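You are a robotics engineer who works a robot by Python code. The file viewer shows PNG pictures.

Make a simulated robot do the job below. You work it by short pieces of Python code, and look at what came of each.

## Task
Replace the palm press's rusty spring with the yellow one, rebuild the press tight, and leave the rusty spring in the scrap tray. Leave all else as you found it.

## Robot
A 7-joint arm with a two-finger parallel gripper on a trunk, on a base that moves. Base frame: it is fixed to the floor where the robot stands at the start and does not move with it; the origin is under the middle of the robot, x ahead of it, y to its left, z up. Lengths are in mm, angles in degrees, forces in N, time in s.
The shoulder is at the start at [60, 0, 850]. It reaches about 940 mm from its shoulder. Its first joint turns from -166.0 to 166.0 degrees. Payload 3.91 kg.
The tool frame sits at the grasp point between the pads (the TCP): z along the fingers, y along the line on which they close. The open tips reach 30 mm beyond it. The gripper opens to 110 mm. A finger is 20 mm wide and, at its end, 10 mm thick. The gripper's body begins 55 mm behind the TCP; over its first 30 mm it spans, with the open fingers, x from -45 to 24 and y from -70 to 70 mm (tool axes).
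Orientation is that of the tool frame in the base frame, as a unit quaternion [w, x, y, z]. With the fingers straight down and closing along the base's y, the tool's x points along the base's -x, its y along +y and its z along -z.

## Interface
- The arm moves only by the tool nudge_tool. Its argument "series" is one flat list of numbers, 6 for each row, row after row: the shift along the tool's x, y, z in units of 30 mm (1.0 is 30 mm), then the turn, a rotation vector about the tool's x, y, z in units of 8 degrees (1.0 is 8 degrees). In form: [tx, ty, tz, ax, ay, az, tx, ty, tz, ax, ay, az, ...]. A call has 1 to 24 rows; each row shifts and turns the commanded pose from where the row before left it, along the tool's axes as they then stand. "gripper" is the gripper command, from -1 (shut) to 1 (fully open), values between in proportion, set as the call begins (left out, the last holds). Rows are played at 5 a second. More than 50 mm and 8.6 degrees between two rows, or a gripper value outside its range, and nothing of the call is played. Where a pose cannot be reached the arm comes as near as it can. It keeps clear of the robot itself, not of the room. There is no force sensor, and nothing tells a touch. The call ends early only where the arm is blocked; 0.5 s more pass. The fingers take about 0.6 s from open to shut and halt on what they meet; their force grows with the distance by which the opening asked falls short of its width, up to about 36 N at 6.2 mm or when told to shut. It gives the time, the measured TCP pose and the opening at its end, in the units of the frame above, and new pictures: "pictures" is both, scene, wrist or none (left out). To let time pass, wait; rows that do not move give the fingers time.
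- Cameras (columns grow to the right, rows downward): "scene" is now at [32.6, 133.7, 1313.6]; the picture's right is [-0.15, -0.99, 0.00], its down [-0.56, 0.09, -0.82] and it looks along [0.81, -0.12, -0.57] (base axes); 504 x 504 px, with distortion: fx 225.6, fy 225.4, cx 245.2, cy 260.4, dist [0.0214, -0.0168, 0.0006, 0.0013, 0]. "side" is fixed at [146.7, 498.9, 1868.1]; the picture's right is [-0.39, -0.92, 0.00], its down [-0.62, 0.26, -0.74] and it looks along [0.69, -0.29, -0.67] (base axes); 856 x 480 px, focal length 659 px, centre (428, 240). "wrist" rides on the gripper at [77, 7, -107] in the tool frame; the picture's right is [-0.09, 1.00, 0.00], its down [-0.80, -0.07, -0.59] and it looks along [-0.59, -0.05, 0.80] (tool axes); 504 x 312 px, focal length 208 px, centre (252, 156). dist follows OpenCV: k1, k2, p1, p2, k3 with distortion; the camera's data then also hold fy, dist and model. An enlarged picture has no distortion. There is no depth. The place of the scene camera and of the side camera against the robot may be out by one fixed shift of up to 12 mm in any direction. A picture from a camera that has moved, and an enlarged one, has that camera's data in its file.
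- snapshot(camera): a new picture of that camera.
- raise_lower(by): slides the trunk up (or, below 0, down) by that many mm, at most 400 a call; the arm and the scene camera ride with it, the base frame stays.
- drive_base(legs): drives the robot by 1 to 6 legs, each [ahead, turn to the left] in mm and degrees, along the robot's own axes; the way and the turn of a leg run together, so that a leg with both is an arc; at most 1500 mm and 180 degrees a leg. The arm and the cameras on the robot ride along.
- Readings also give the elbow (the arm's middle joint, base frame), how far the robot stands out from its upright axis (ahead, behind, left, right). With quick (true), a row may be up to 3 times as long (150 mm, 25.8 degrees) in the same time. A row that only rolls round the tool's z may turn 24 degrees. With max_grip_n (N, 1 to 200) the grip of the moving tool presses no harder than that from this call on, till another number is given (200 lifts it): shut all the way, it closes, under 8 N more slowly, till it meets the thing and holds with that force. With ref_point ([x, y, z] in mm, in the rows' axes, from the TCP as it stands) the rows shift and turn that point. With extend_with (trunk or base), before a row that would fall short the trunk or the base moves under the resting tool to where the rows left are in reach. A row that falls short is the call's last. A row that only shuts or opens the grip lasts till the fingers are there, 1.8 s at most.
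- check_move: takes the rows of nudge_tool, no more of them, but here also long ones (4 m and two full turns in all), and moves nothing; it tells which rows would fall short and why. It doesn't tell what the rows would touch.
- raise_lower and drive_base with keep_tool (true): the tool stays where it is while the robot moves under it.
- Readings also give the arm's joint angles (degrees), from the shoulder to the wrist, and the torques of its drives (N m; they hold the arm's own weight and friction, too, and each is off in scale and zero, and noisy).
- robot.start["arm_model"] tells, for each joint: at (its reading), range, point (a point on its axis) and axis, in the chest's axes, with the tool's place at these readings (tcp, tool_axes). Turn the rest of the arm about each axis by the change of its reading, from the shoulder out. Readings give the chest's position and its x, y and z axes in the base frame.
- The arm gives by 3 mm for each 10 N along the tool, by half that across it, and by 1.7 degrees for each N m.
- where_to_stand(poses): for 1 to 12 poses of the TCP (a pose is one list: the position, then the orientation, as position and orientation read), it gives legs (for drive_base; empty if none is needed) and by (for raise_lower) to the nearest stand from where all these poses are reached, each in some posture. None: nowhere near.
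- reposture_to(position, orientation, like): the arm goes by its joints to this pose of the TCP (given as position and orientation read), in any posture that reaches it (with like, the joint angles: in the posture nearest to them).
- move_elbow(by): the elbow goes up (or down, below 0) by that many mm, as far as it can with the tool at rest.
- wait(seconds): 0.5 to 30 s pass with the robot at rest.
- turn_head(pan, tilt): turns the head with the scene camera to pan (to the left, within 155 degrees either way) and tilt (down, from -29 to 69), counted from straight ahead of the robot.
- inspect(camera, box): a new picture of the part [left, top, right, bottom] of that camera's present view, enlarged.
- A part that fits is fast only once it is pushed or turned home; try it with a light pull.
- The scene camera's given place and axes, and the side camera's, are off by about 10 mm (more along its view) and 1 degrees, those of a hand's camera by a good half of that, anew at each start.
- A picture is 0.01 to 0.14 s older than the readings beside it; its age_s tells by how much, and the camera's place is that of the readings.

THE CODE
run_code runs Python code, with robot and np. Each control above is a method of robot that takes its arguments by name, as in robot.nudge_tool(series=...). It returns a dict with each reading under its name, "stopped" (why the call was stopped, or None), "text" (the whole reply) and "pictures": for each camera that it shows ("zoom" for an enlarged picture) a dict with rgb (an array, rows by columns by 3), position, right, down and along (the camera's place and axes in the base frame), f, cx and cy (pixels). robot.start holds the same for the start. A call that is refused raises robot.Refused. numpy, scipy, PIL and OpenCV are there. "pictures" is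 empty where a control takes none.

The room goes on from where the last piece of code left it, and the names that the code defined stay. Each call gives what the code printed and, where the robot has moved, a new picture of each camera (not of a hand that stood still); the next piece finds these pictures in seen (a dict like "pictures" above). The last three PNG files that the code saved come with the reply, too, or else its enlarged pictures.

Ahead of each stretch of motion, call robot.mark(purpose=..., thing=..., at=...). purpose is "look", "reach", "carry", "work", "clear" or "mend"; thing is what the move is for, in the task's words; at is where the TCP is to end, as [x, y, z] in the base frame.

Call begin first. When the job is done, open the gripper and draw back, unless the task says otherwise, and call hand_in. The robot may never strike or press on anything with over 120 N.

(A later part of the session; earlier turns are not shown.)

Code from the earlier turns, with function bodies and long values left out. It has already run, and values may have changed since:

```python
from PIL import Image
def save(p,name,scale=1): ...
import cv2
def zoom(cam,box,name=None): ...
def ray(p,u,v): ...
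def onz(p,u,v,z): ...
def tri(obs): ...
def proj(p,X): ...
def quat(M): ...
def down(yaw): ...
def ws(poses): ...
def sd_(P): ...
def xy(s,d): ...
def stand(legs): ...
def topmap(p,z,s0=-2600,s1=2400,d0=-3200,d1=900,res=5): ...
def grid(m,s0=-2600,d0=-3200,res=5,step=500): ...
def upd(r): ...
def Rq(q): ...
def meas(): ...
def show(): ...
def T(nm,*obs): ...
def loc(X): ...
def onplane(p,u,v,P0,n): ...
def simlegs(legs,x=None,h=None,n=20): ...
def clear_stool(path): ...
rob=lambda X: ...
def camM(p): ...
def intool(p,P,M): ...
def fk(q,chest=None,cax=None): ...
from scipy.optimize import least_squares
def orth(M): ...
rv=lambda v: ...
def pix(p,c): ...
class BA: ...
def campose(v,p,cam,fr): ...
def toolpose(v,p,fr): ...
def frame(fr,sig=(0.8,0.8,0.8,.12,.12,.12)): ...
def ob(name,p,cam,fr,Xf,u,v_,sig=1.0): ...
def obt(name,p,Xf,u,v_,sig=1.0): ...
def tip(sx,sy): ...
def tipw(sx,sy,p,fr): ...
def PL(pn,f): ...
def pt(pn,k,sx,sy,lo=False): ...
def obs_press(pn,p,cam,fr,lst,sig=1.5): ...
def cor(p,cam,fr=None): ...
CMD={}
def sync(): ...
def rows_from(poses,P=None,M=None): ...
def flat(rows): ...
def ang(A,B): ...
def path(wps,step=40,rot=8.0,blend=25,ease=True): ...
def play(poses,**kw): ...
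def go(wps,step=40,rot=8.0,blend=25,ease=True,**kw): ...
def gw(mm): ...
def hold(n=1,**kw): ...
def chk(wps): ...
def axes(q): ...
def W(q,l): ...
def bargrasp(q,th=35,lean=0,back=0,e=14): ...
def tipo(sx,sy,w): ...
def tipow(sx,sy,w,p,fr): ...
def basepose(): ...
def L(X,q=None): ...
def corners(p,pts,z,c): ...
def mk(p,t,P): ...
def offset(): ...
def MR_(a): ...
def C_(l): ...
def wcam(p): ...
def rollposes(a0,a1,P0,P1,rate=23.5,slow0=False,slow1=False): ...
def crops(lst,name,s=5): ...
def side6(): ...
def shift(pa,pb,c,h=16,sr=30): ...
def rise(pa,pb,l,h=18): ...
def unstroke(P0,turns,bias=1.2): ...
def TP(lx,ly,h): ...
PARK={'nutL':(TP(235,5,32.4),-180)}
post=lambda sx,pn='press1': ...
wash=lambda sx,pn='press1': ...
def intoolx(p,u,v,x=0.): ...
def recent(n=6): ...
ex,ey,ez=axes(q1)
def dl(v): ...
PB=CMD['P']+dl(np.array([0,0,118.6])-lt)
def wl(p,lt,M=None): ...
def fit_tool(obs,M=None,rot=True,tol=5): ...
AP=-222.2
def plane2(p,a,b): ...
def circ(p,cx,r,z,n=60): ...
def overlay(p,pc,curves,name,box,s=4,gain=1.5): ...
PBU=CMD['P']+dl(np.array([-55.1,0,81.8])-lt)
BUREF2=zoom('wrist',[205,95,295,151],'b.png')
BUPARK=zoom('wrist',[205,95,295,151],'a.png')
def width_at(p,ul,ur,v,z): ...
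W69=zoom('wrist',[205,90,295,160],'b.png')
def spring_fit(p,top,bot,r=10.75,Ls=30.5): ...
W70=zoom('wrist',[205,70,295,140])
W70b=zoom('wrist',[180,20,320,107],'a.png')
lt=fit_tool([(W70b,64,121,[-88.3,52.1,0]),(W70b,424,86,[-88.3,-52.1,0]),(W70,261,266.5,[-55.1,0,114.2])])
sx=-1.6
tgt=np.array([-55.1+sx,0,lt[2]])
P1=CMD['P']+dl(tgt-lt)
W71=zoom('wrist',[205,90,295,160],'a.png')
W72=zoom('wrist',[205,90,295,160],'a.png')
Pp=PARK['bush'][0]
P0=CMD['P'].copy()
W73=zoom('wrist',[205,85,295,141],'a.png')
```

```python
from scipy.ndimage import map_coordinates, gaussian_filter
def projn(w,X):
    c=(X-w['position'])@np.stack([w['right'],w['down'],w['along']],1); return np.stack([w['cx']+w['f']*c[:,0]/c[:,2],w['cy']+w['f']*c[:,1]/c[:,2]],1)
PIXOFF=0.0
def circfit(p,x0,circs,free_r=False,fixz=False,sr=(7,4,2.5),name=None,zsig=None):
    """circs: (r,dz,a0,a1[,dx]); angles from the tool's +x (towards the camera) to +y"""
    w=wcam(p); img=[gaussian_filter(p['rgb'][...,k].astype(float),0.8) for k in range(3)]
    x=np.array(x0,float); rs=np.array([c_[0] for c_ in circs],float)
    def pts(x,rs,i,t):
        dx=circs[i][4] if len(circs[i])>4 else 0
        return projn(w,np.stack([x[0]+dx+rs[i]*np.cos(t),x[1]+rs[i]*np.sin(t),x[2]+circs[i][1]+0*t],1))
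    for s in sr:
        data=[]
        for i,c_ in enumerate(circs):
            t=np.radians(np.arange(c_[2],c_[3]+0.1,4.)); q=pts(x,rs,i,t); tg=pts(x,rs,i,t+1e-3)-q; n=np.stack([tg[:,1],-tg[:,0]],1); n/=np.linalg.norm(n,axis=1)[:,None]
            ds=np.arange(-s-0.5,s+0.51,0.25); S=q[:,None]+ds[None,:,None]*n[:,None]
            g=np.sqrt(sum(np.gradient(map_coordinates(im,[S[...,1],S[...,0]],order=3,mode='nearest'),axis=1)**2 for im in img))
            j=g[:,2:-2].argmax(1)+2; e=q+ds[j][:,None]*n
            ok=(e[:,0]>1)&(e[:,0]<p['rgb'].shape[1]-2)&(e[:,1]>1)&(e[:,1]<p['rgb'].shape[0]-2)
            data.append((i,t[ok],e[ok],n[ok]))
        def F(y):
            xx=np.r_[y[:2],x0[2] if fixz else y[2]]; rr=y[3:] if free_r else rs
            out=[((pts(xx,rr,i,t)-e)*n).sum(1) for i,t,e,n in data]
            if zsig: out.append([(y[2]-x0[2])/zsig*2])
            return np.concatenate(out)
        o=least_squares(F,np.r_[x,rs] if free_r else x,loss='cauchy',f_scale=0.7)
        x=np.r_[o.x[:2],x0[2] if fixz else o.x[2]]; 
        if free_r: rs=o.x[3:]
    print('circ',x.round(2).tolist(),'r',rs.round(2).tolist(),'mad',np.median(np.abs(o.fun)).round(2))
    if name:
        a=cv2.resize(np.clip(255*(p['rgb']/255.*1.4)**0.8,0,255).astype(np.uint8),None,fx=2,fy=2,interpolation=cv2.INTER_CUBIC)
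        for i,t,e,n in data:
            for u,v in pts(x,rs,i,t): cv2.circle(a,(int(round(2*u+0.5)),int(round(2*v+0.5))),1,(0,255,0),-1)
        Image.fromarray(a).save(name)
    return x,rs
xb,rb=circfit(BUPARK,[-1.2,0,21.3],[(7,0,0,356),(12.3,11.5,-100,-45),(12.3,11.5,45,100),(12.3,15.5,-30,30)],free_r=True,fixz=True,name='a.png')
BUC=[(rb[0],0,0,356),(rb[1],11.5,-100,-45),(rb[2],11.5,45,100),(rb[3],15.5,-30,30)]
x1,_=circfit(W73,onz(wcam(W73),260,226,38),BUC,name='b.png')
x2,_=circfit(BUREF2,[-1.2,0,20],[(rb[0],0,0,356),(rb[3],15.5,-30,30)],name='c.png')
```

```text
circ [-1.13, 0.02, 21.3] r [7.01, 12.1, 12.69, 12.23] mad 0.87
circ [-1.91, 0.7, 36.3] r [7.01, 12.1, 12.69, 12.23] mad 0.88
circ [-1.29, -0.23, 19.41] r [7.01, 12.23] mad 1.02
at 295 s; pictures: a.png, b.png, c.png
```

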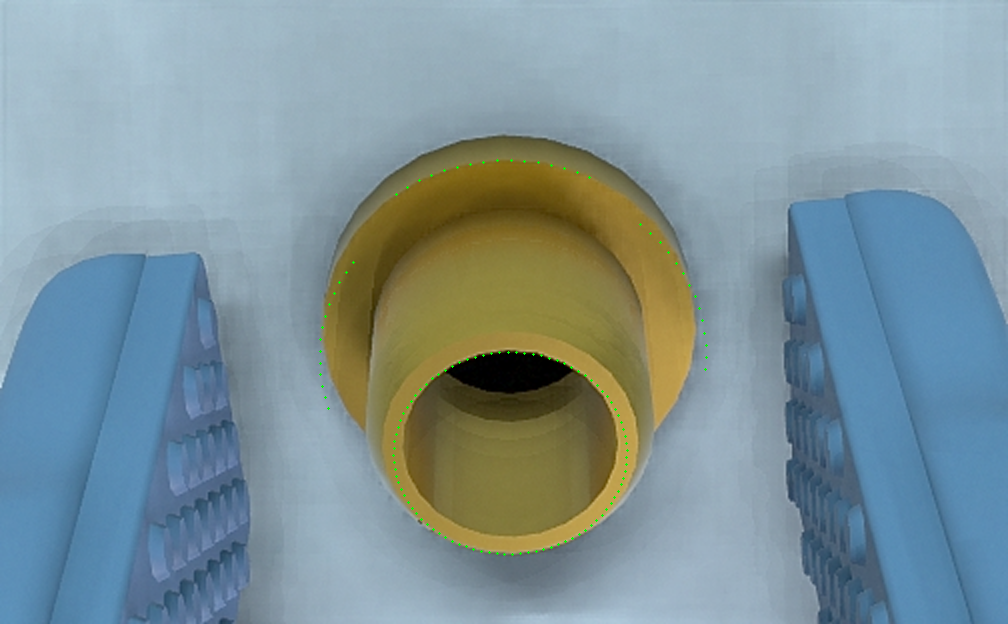

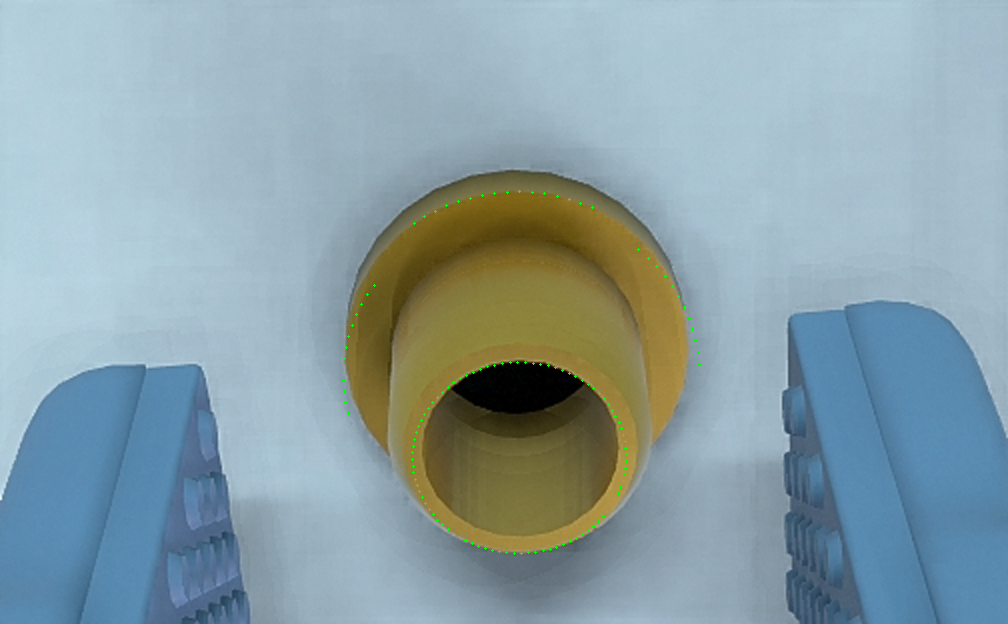

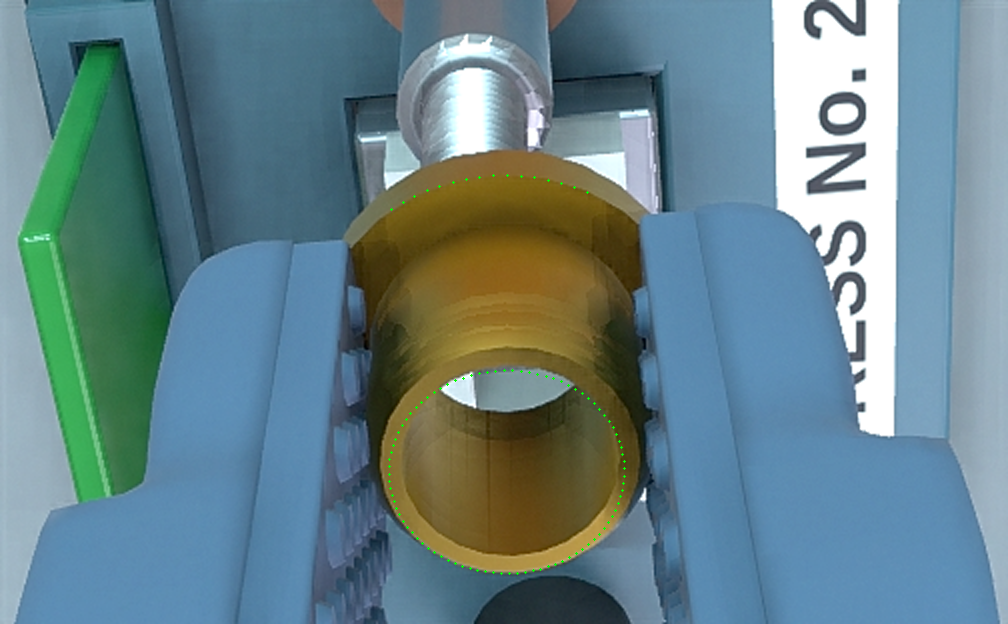

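```python
x0=0.5*(onz(wcam(BUPARK),253,175,21.3)+onz(wcam(BUPARK),256,268,21.3)); print(x0)
mod=[(6.45,0,0,356),(7.7,0,120,240),(12,11.5,-100,100),(12,15.5,-40,40)]
xb,rb=circfit(BUPARK,x0,mod,free_r=True,fixz=True,sr=(4,3,2),name='a.png')
BUC=[(rb[i],)+mod[i][1:] for i in range(4)]
x1,_=circfit(W73,xb+[-0.8,0.7,15],BUC,sr=(3,2,2),name='b.png')
x2,_=circfit(BUREF2,xb+[-0.15,-0.25,-1.9],[BUC[0],BUC[1],BUC[3]],sr=(3,2,2))
```

```text
[-0.5  0.  21.3]
circ [-0.44, 0.08, 21.3] r [6.42, 7.65, 12.29, 11.57] mad 0.25
circ [-1.2, 0.82, 36.27] r [6.42, 7.65, 12.29, 11.57] mad 0.25
circ [-0.3, 0.05, 18.96] r [6.42, 7.65, 11.57] mad 0.27
at 295 s; pictures: a.png, b.png
```

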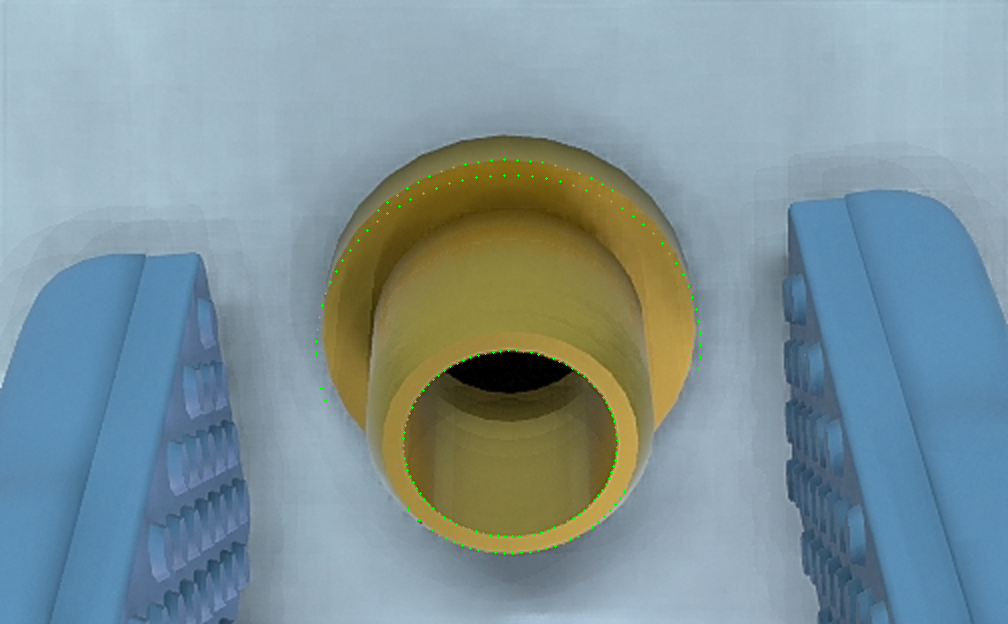

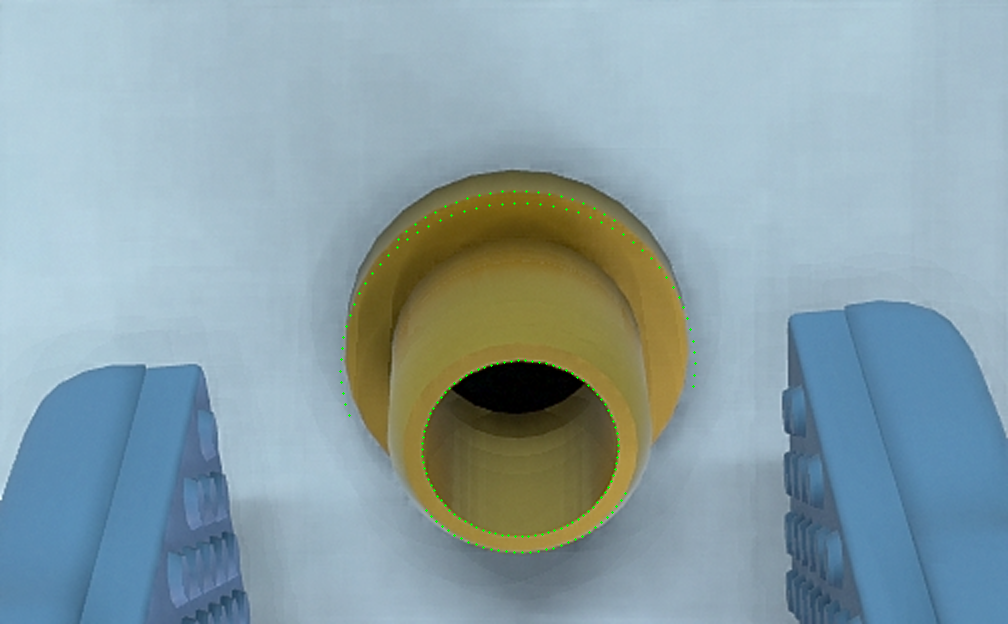

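```python
Pg=CMD['P']+CMD['M']@np.array([-0.2,0.1,16.6])
r=go([(Pg,None)],step=8,gripper=gw(28))
r=hold(1,gripper=-1)
W74=zoom('wrist',[205,95,295,151]); xg,_=circfit(W74,[-0.5,0,19.5],[BUC[0],BUC[1],BUC[3]],sr=(5,3,2),name='a.png')
PBU2=np.r_[874.5,556.8,PBU[2]]
mk('carry','right bush',PBU2)
r=go([(np.r_[Pg[:2],PBU2[2]+84],None),(PBU2+[0,0,88],None),(PBU2+[0,0,72],None)],step=38,blend=40)
W75=zoom('wrist',[205,95,295,151],'b.png'); W75b=zoom('wrist',[180,20,320,107],'c.png')
```

```text
t 295.6 cmd [1003.2  476.   832.6] err [ 0.8 -1.3  4.5] rot [ 0.1  0.1 -0.2] w 28.3 q [38.0, 43.5, 6.1, 109.4, -9.4, 27.8, -114.5] tq [-0.83, -20.58, 0.7, -3.99, -0.1, -0.03, -0.12] cz 1086.0
t 296.2 cmd [1003.2  476.   832.6] err [ 0.9 -1.4  4.1] rot [ 0.  0. -0.] w 16.4 q [38.1, 43.5, 6.2, 109.5, -9.3, 27.5, -114.6] tq [-0.45, -20.36, 0.44, -4.42, -0.1, 0.14, -0.13] cz 1086.0
circ [-0.61, 0.08, 21.06] r [6.42, 7.65, 11.57] mad 1.27
t 298.7 cmd [874.5 556.8 967.8] err [ 0.7 -0.8  4.8] rot [0.  0.  0.1] w 16.3 q [57.1, 25.1, 6.8, 113.3, -4.3, 41.8, -137.0] tq [-0.45, -16.98, 0.8, -5.58, -0.12, -0.14, -0.06] cz 1085.5
at 299 s; pictures: scene, wrist, side, a.png, b.png, c.png
```

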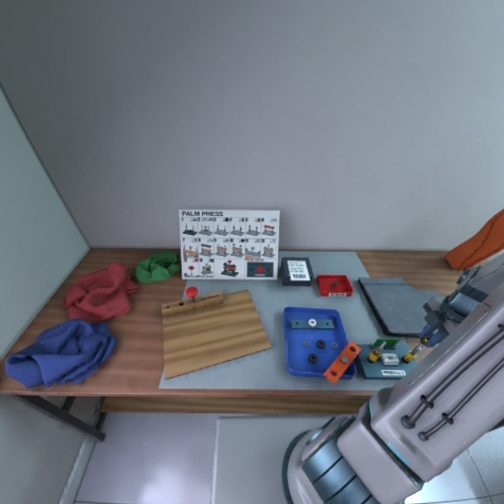

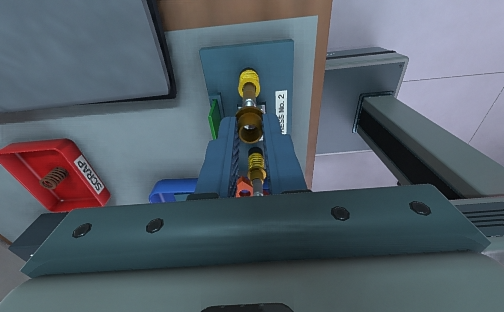

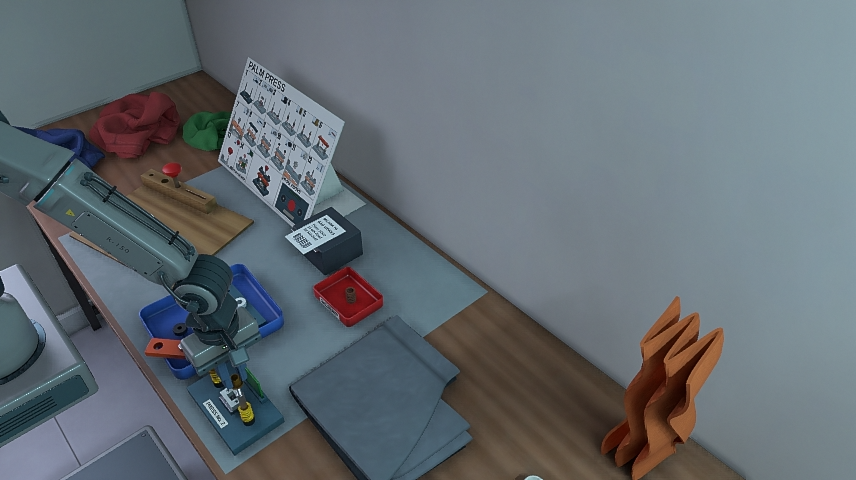

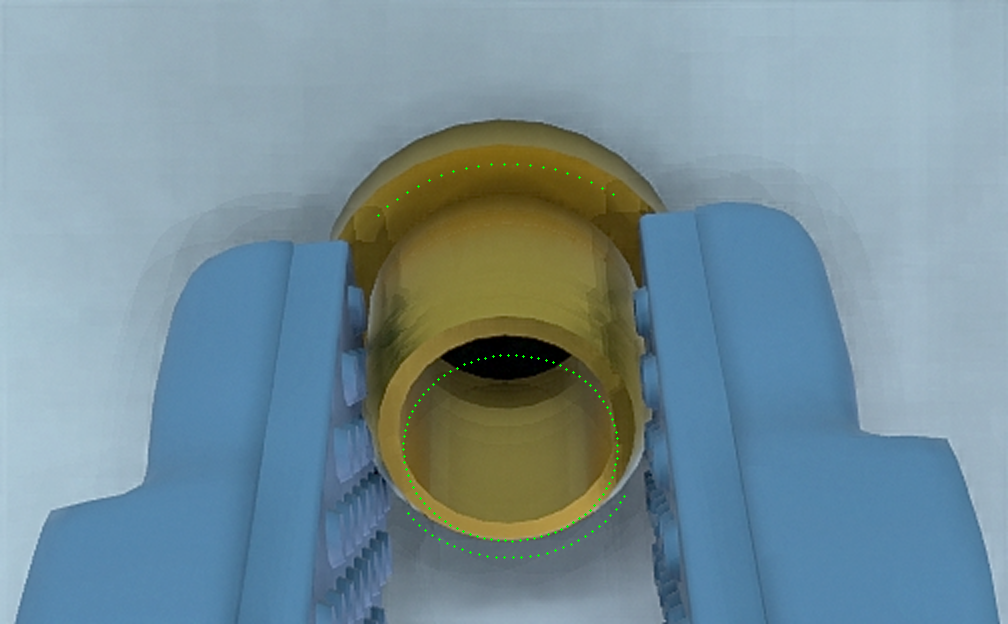

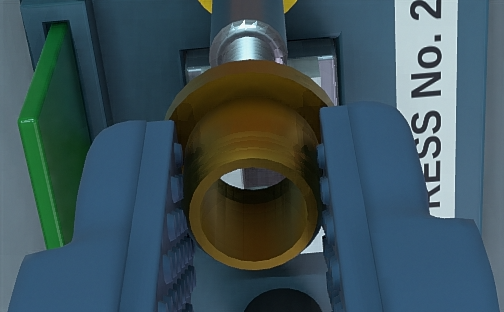

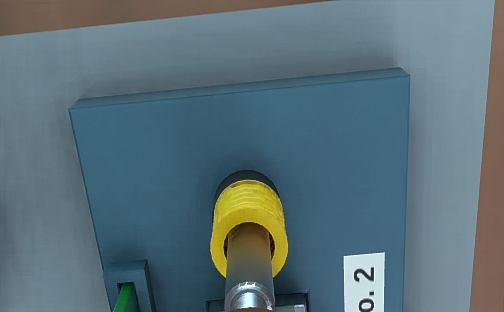

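```python
xg,_=circfit(W74,[1.0,0,20.5],[BUC[0],BUC[1],BUC[3]],sr=(4,3,2),name='a.png')
lt=fit_tool([(W75b,69,109,[-88.3,52.1,0]),(W75b,410,76,[-88.3,-52.1,0]),(W75,246,53,[-55.1,0,86])])
print('bush axis at',lt[0]-xg[0],lt[1]-xg[1])
```

```text
circ [0.74, -0.02, 21.0] r [6.42, 7.65, 11.57] mad 0.23
fit [-54.04, -0.67, 156.29, -0.12, 0.09, 0.05] expected [-55.3  -0.3 152.8] sig [0.61, 0.33, 1.18, 0.16, 0.18, 0.17] res [ 0.6 -0.7 -1.6 -1.   0.5  0.9 -0.9  0.7  0.4]
bush axis at -54.775928622144306 -0.646968239111424
at 299 s; pictures: a.png
```

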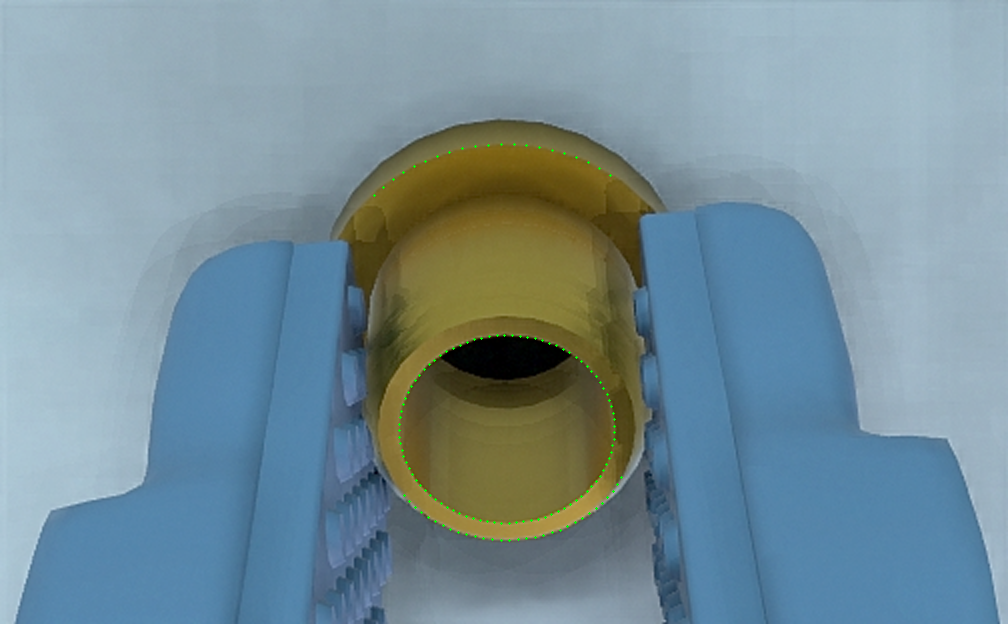

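```python
P1=CMD['P']-0.2*ex+0.5*ey
r=go([(P1+[0,0,-27.5],None)],step=8)
W76=zoom('wrist',[205,95,295,151],'a.png'); W76b=zoom('wrist',[180,20,320,107],'b.png')
```

```text
t 300.0 cmd [874.5 556.3 940.3] err [ 0.1 -1.6  4.7] rot [ 0.  0. -0.] w 16.3 q [56.8, 28.3, 6.5, 114.0, -5.0, 38.0, -136.4] tq [-0.31, -18.22, 0.7, -5.38, -0.09, -0.02, -0.17] cz 1085.5
at 300 s; pictures: scene, wrist, side, a.png, b.png
```

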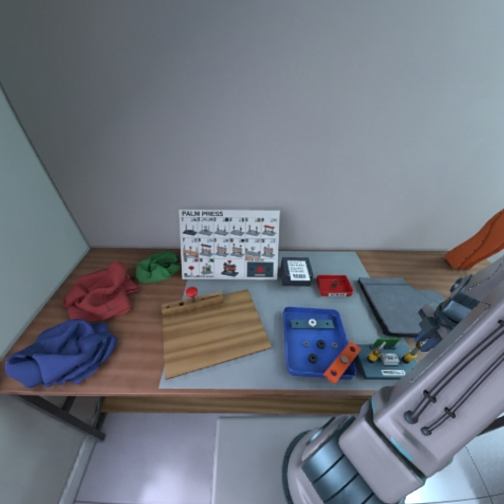

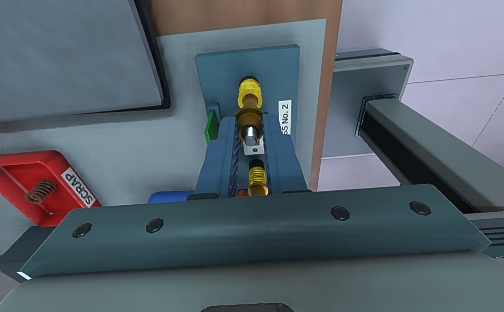

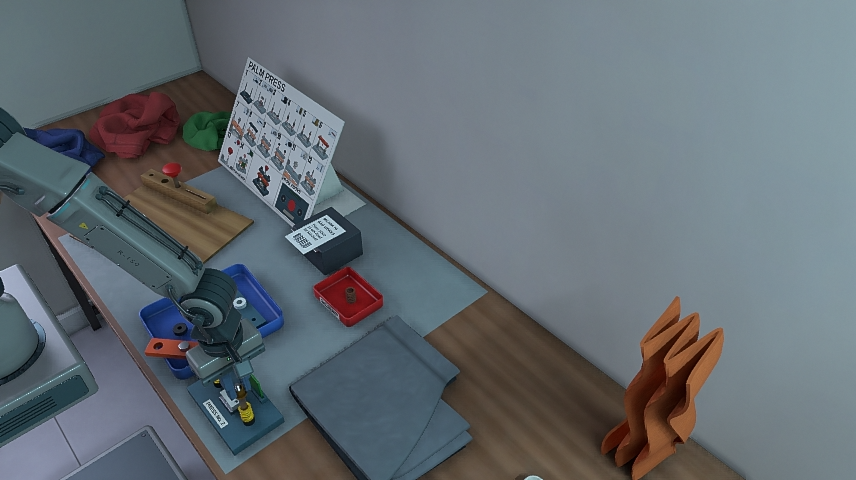

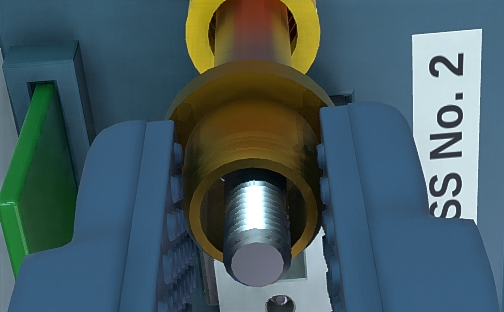

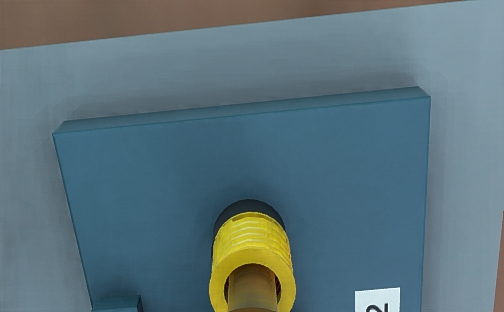

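```python
lt=fit_tool([(W76b,52,134,[-88.3,52.1,0]),(W76b,431,96,[-88.3,-52.1,0]),(W76,257,264,[-55.1,0,114.2])])
err=np.array([lt[0]-xg[0]+55.1,lt[1]-xg[1],0]); print('bush offset',err)
P1=CMD['P']-dl(err)*0.8
r=go([(P1+[0,0,-1],None),(P1+[0,0,-12],None)],step=3,blend=0.5)
W77=zoom('wrist',[205,95,295,151],'a.png'); print('bush in grip',shift(W76,W77,(253,85),28,20)); S77=zoom('side',[195,350,295,440],'b.png')
```

```text
fit [-55.65, 0.23, 126.34, -0.03, 0.07, -0.03] expected [-55.5   0.2 125.3] sig [0.52, 0.18, 0.82, 0.13, 0.18, 0.16] res [ 0.6 -0.8 -0.8 -0.1  0.1  0.4 -0.2  0.5 -0.2]
bush offset [-1.3  0.3  0. ]
t 301.3 cmd [875.4 556.8 928.3] err [0.7 0.8 5.5] rot [ 0.  0. -0.] w 16.3 q [56.7, 29.3, 6.3, 114.7, -5.3, 36.3, -136.1] tq [-0.22, -17.96, 0.46, -5.25, -0.18, -0.03, -0.1] cz 1085.5
bush in grip (array([-1.9,  0.5], dtype=float32), 0.9753228425979614)
at 301 s; pictures: scene, wrist, side, a.png, b.png
```

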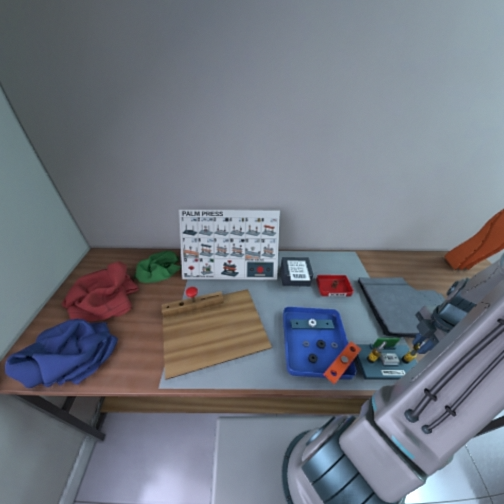

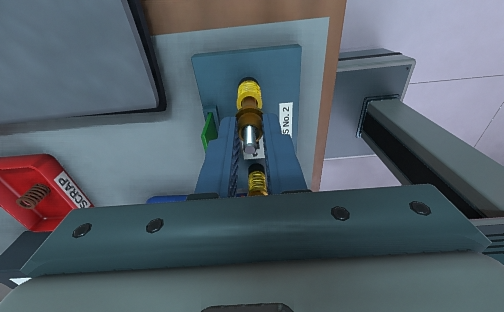

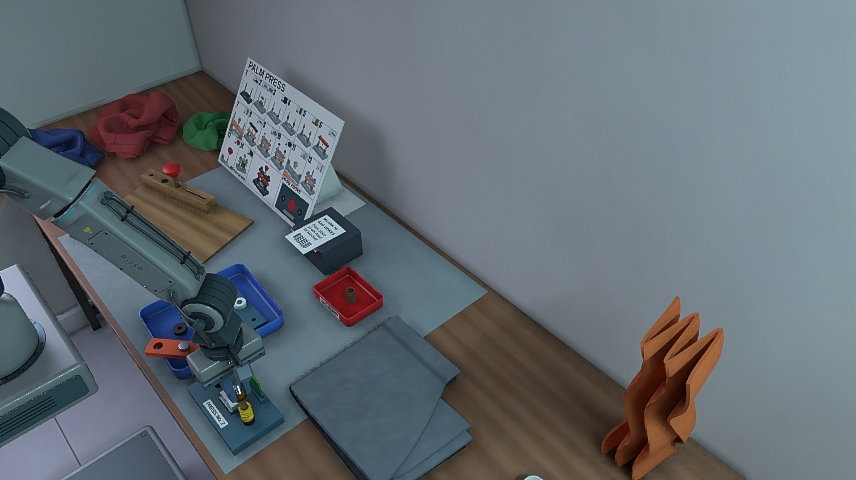

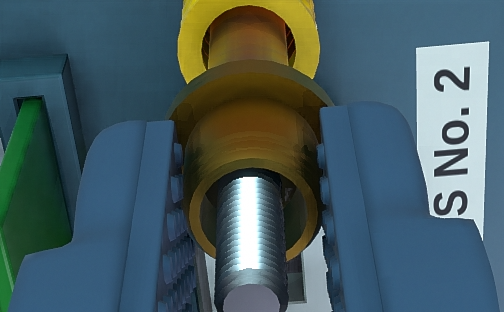

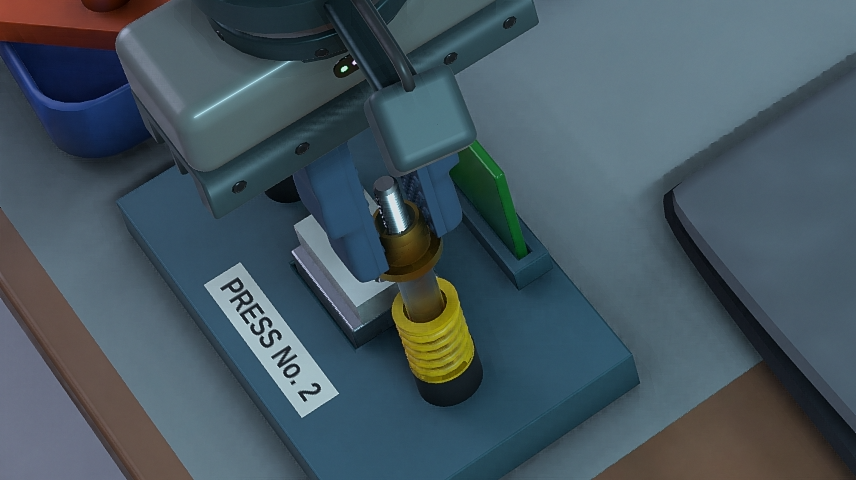

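```python
mk('work','right bush',CMD['P']+[0,0,-32])
r=go([(CMD['P']+0.3*ey+[0,0,-32.2],None)],step=8)
W78=zoom('wrist',[205,95,295,151],'a.png'); S78=zoom('side',[195,365,295,440],'b.png')
```

```text
t 302.7 cmd [875.5 556.5 896.1] err [ 0.7 -1.7  7.2] rot [-0.1  0.1 -0. ] w 16.3 q [56.3, 32.9, 5.9, 115.1, -6.0, 32.1, -135.5] tq [-0.03, -14.97, 0.0, -3.64, -0.22, -0.15, -0.16] cz 1085.6
at 303 s; pictures: scene, wrist, side, a.png, b.png
```

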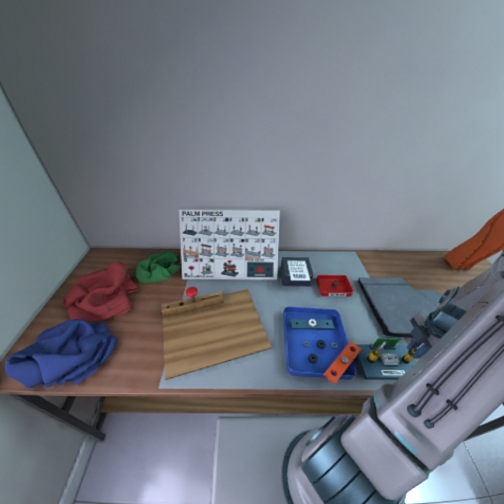

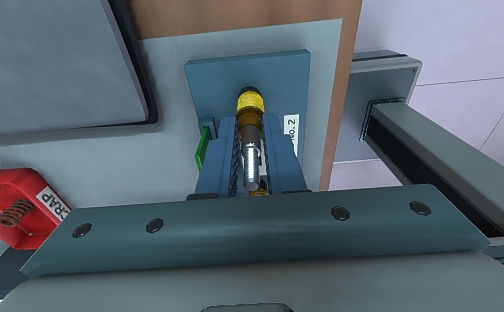

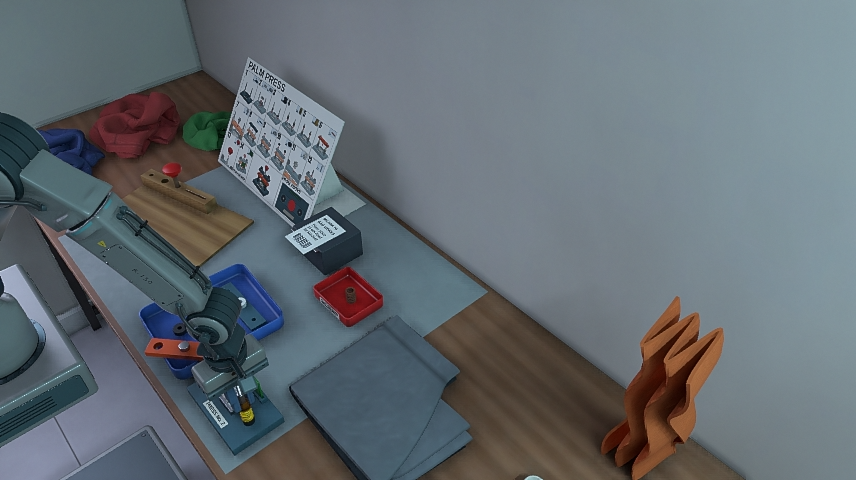

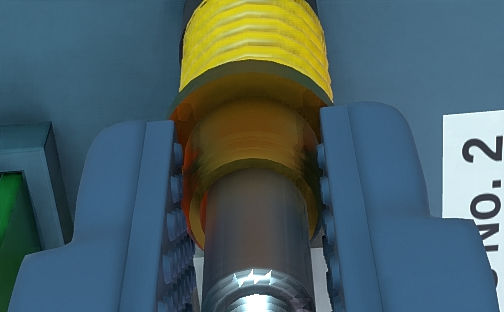

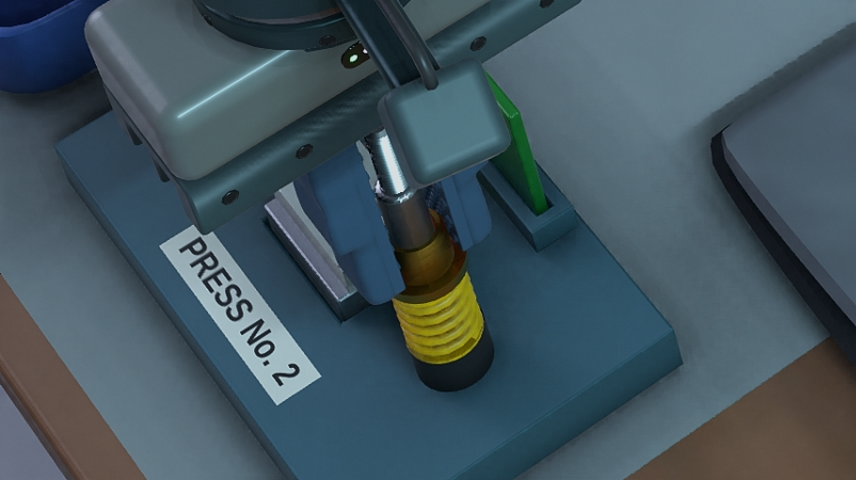

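```python
mk('clear','right bush',CMD['P']+[0,0,80])
r=hold(1,gripper=gw(44))
Pp=PARK['plate'][0]+[0,0,14.0]; mk('reach','orange plate',Pp)
P0=CMD['P'].copy(); zt=P0[2]+80
r=go([(np.r_[P0[:2],zt],MR_(-180)),(np.r_[Pp[:2],zt],MR_(AP)),(Pp+[0,0,20],MR_(AP))],step=40,blend=20)
W79=zoom('wrist',[195,5,295,67],'a.png'); W79b=zoom('wrist',[195,100,315,195],'b.png'); S79=zoom('side',[195,365,295,440],'c.png')
```

```text
t 303.3 cmd [875.5 556.5 896.1] err [ 1.2 -0.3  3.8] rot [-0.1  0.1 -0. ] w 44.3 q [56.2, 33.3, 5.9, 115.2, -6.1, 31.7, -135.4] tq [-0.37, -18.75, 0.57, -4.54, -0.11, -0.01, -0.09] cz 1084.7
t 305.9 cmd [1067.6  640.5  878.1] err [ 2.7 -2.1  4. ] rot [-0.2  0.1  0.1] w 44.3 q [39.8, 24.2, 12.5, 142.6, -21.1, 14.4, -139.4] tq [-1.19, -13.59, 0.16, -2.38, -0.13, 0.08, -0.12] cz 1084.8
at 306 s; pictures: scene, wrist, side, a.png, b.png, c.png
```

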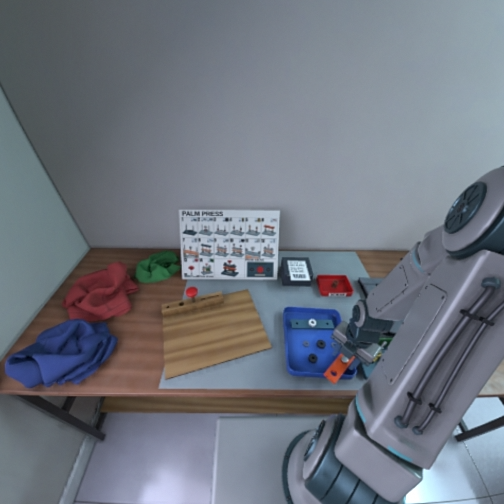

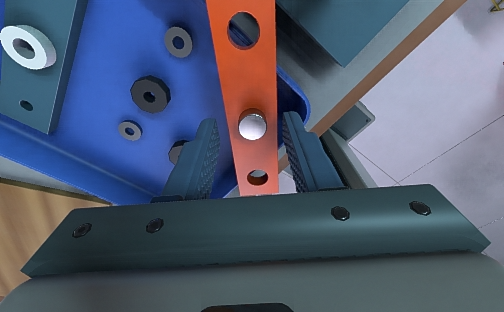

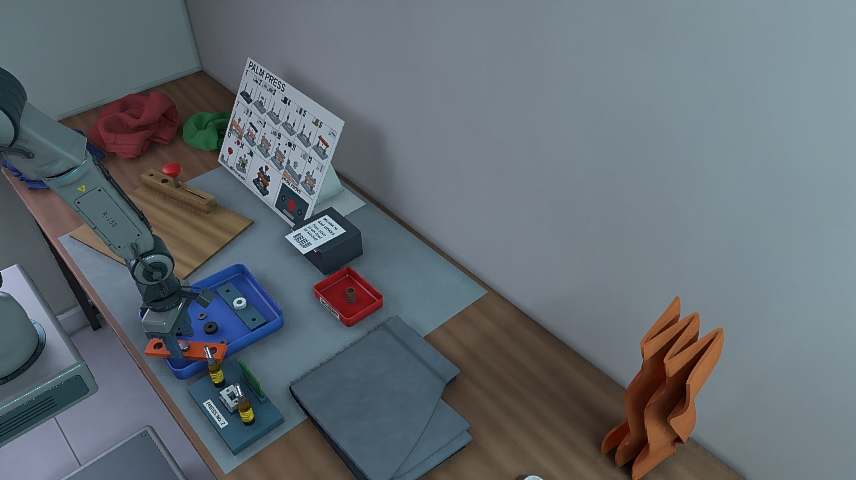

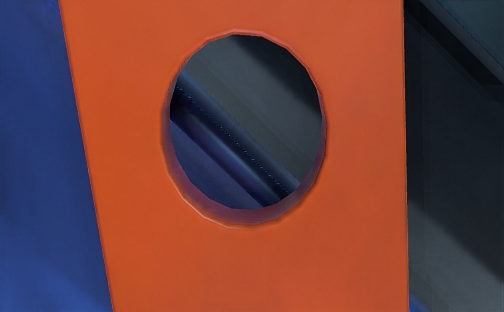

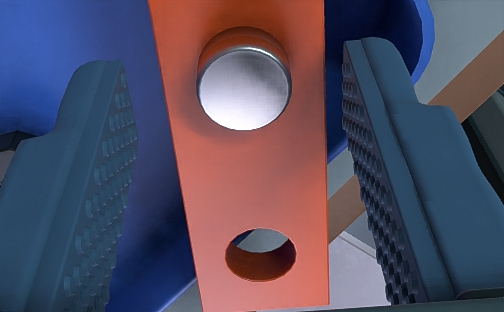

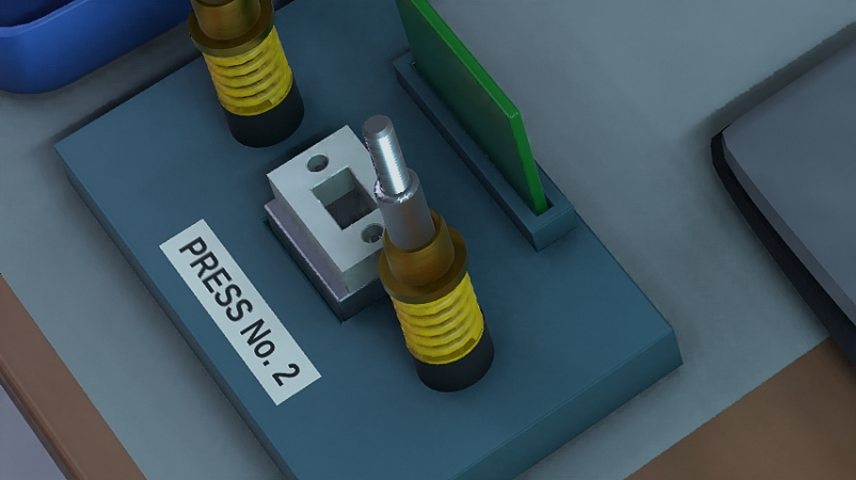

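```python
def mid(p,a,b,z): w=wcam(p); return 0.5*(onz(w,*a,z)+onz(w,*b,z))
def twoholes(pa,a1,a2,pb,b1,b2,sp_=110.2):
    from scipy.optimize import brentq
    z=brentq(lambda z: np.linalg.norm(mid(pa,a1,a2,z)-mid(pb,b1,b2,z))-sp_,-30,120)
    A,B=mid(pa,a1,a2,z),mid(pb,b1,b2,z); print('holes',A.round(2).tolist(),B.round(2).tolist(),'yaw',np.degrees(np.arctan2(A[1]-B[1],A[0]-B[0])).round(2)); return A,B
A,B=twoholes(W79,(242,29),(248,228),W79b,(259,228),(261,282))
print(mid(W79,(161,130),(328,126),A[2]),mid(W79b,(224,256),(296,253),A[2]),'punch',onz(wcam(W79b),244.5,92,A[2]-9.4),'width',width_at(W79,80,406,130,A[2]))
```

```text
holes [57.96, 1.62, 35.56] [-52.24, 1.66, 35.56] yaw -0.02
[58.5  1.6 35.6] [-51.8   1.7  35.6] punch [ 2.   1.9 26.2] width 36.12612109013891
at 306 s; pictures: none, as the robot has not moved
```

```python
Pg=CMD['P']+CMD['M']@np.array([2.4,0.5,17.3])
r=go([(Pg,None)],step=8)
r=hold(1,gripper=-1)
mk('carry','orange plate',PB+[0,0,-37])
OFF=np.array([0.2,-1.0,4.2])
Ph=C_([0,0,114.2+5+30.3])
r=go([(np.r_[Pg[:2],Ph[2]+28],MR_(AP)),(Ph+[0,0,28],MR_(-180)),(Ph,MR_(-180))],step=36,rot=8,blend=18)
W80=zoom('wrist',[195,5,295,67],'a.png'); W80b=zoom('wrist',[195,120,315,200],'b.png'); S80=zoom('side',[165,330,285,420],'c.png')
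```

```text
t 307.0 cmd [1066.1  638.6  860.8] err [ 1.  -0.8  4.6] rot [-0.2  0.1  0.1] w 44.3 q [37.5, 27.3, 9.5, 142.3, -23.0, 11.4, -137.9] tq [-0.2, -14.06, 0.02, -2.7, -0.12, -0.06, -0.11] cz 1084.8
t 308.0 cmd [1066.1  638.6  860.8] err [ 0.9 -0.9  4.6] rot [-0.2  0.1  0.1] w 35.7 q [37.5, 27.3, 9.5, 142.3, -23.0, 11.4, -137.9] tq [0.12, -14.56, 0.28, -2.11, -0.16, -0.09, -0.19] cz 1084.8
t 310.6 cmd [926.1 574.6 964. ] err [ 0.3 -1.5  4.2] rot [ 0.2 -0.1 -0.2] w 35.7 q [55.5, 21.3, 10.3, 121.4, -6.2, 38.0, -130.2] tq [-0.92, -16.66, 0.7, -5.4, -0.17, 0.01, -0.16] cz 1085.1
at 311 s; pictures: scene, wrist, side, a.png, b.png, c.png
```

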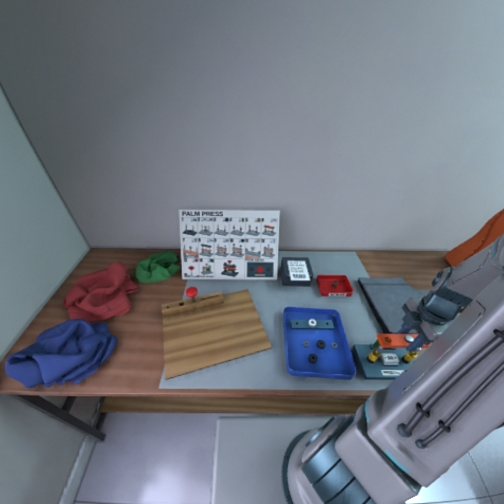

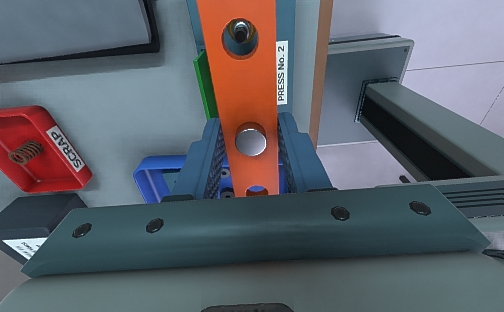

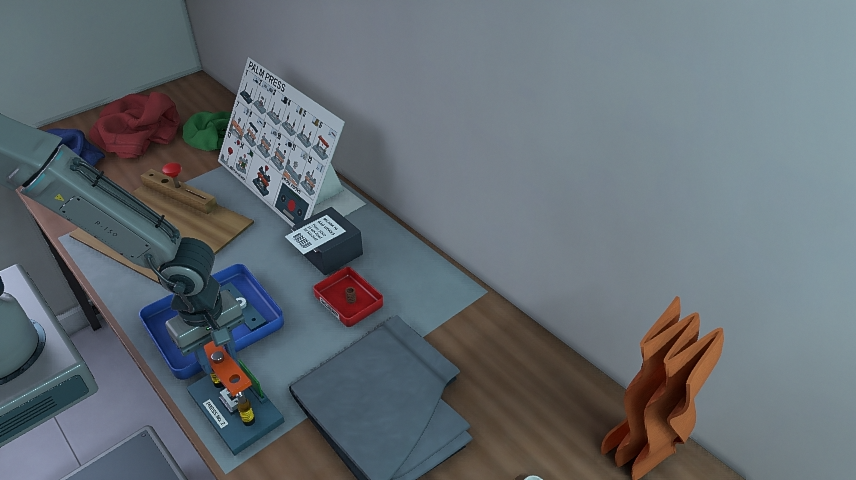

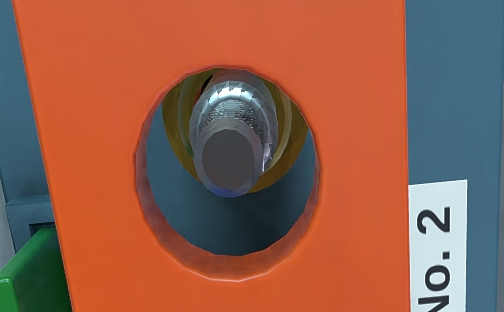

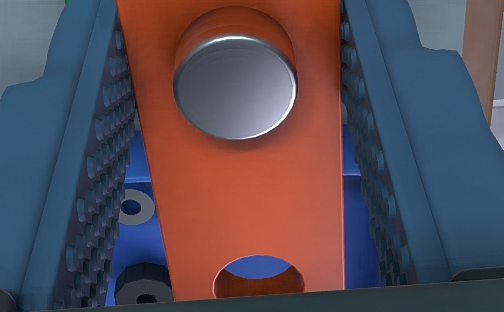

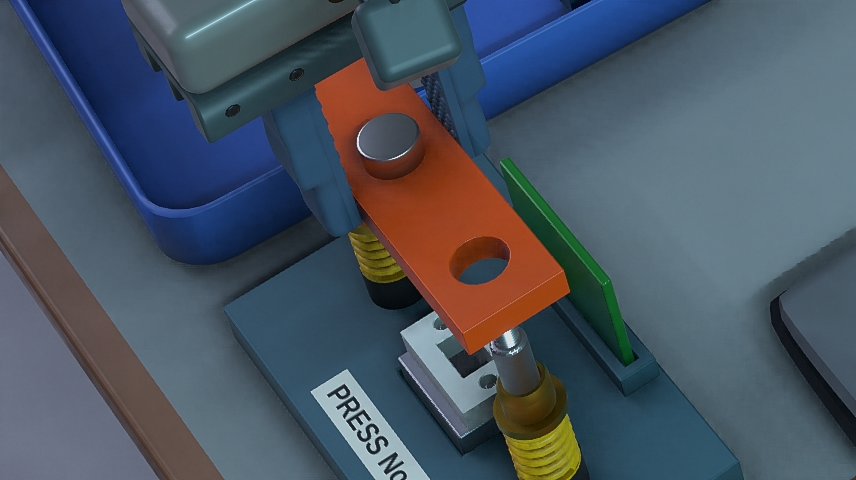

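```python
def holeR(p,z): return mid(p,(224,65),(232,283),z)
from scipy.optimize import brentq
wb=wcam(W80b)
f=lambda z: holeR(W80,z)[0]-(onz(wb,258,254,z)[0]-9.25)-110.2
zp=brentq(f,5,30); hR=holeR(W80,zp); print('plate top z',zp,'hole R',hR,mid(W80,(134,175),(321,170),zp),'hole L y',mid(W80b,(213,286),(305,282),zp),'r',width_at(W80,134,321,173,zp)/2,'punch',onz(wb,235,91,zp-9.4))
pr=onz(wcam(W80),231,159,149.5-114.2); print('post R',pr)
d=pr-hR; P1=CMD['P']+CMD['M']@np.array([d[0],d[1],0])*0.7; print(d)
r=go([(P1+[0,0,-6],None),(P1+[0,0,-52],None)],step=12,blend=3)
W81=zoom('wrist',[195,5,295,67],'a.png'); W81b=zoom('wrist',[195,120,315,200],'b.png'); S81=zoom('side',[170,340,290,430],'c.png')
```

```text
plate top z 19.716751668454584 hole R [55.5 -0.1 19.7] [56.1 -0.1 19.7] hole L y [-54.1   0.4  19.7] r 9.333376723498153 punch [-0.1  0.1 10.3]
post R [55.7 -0.2 35.3]
[ 0.2 -0.1 15.6]
t 312.2 cmd [926.1 574.5 912. ] err [ 1.8 -0.8  2.9] rot [ 0.2 -0.1 -0. ] w 35.7 q [54.2, 27.6, 8.9, 122.9, -8.4, 30.2, -128.3] tq [-0.66, -17.64, 0.92, -4.5, -0.12, -0.03, -0.12] cz 1085.1
at 312 s; pictures: scene, wrist, side, a.png, b.png, c.png
```

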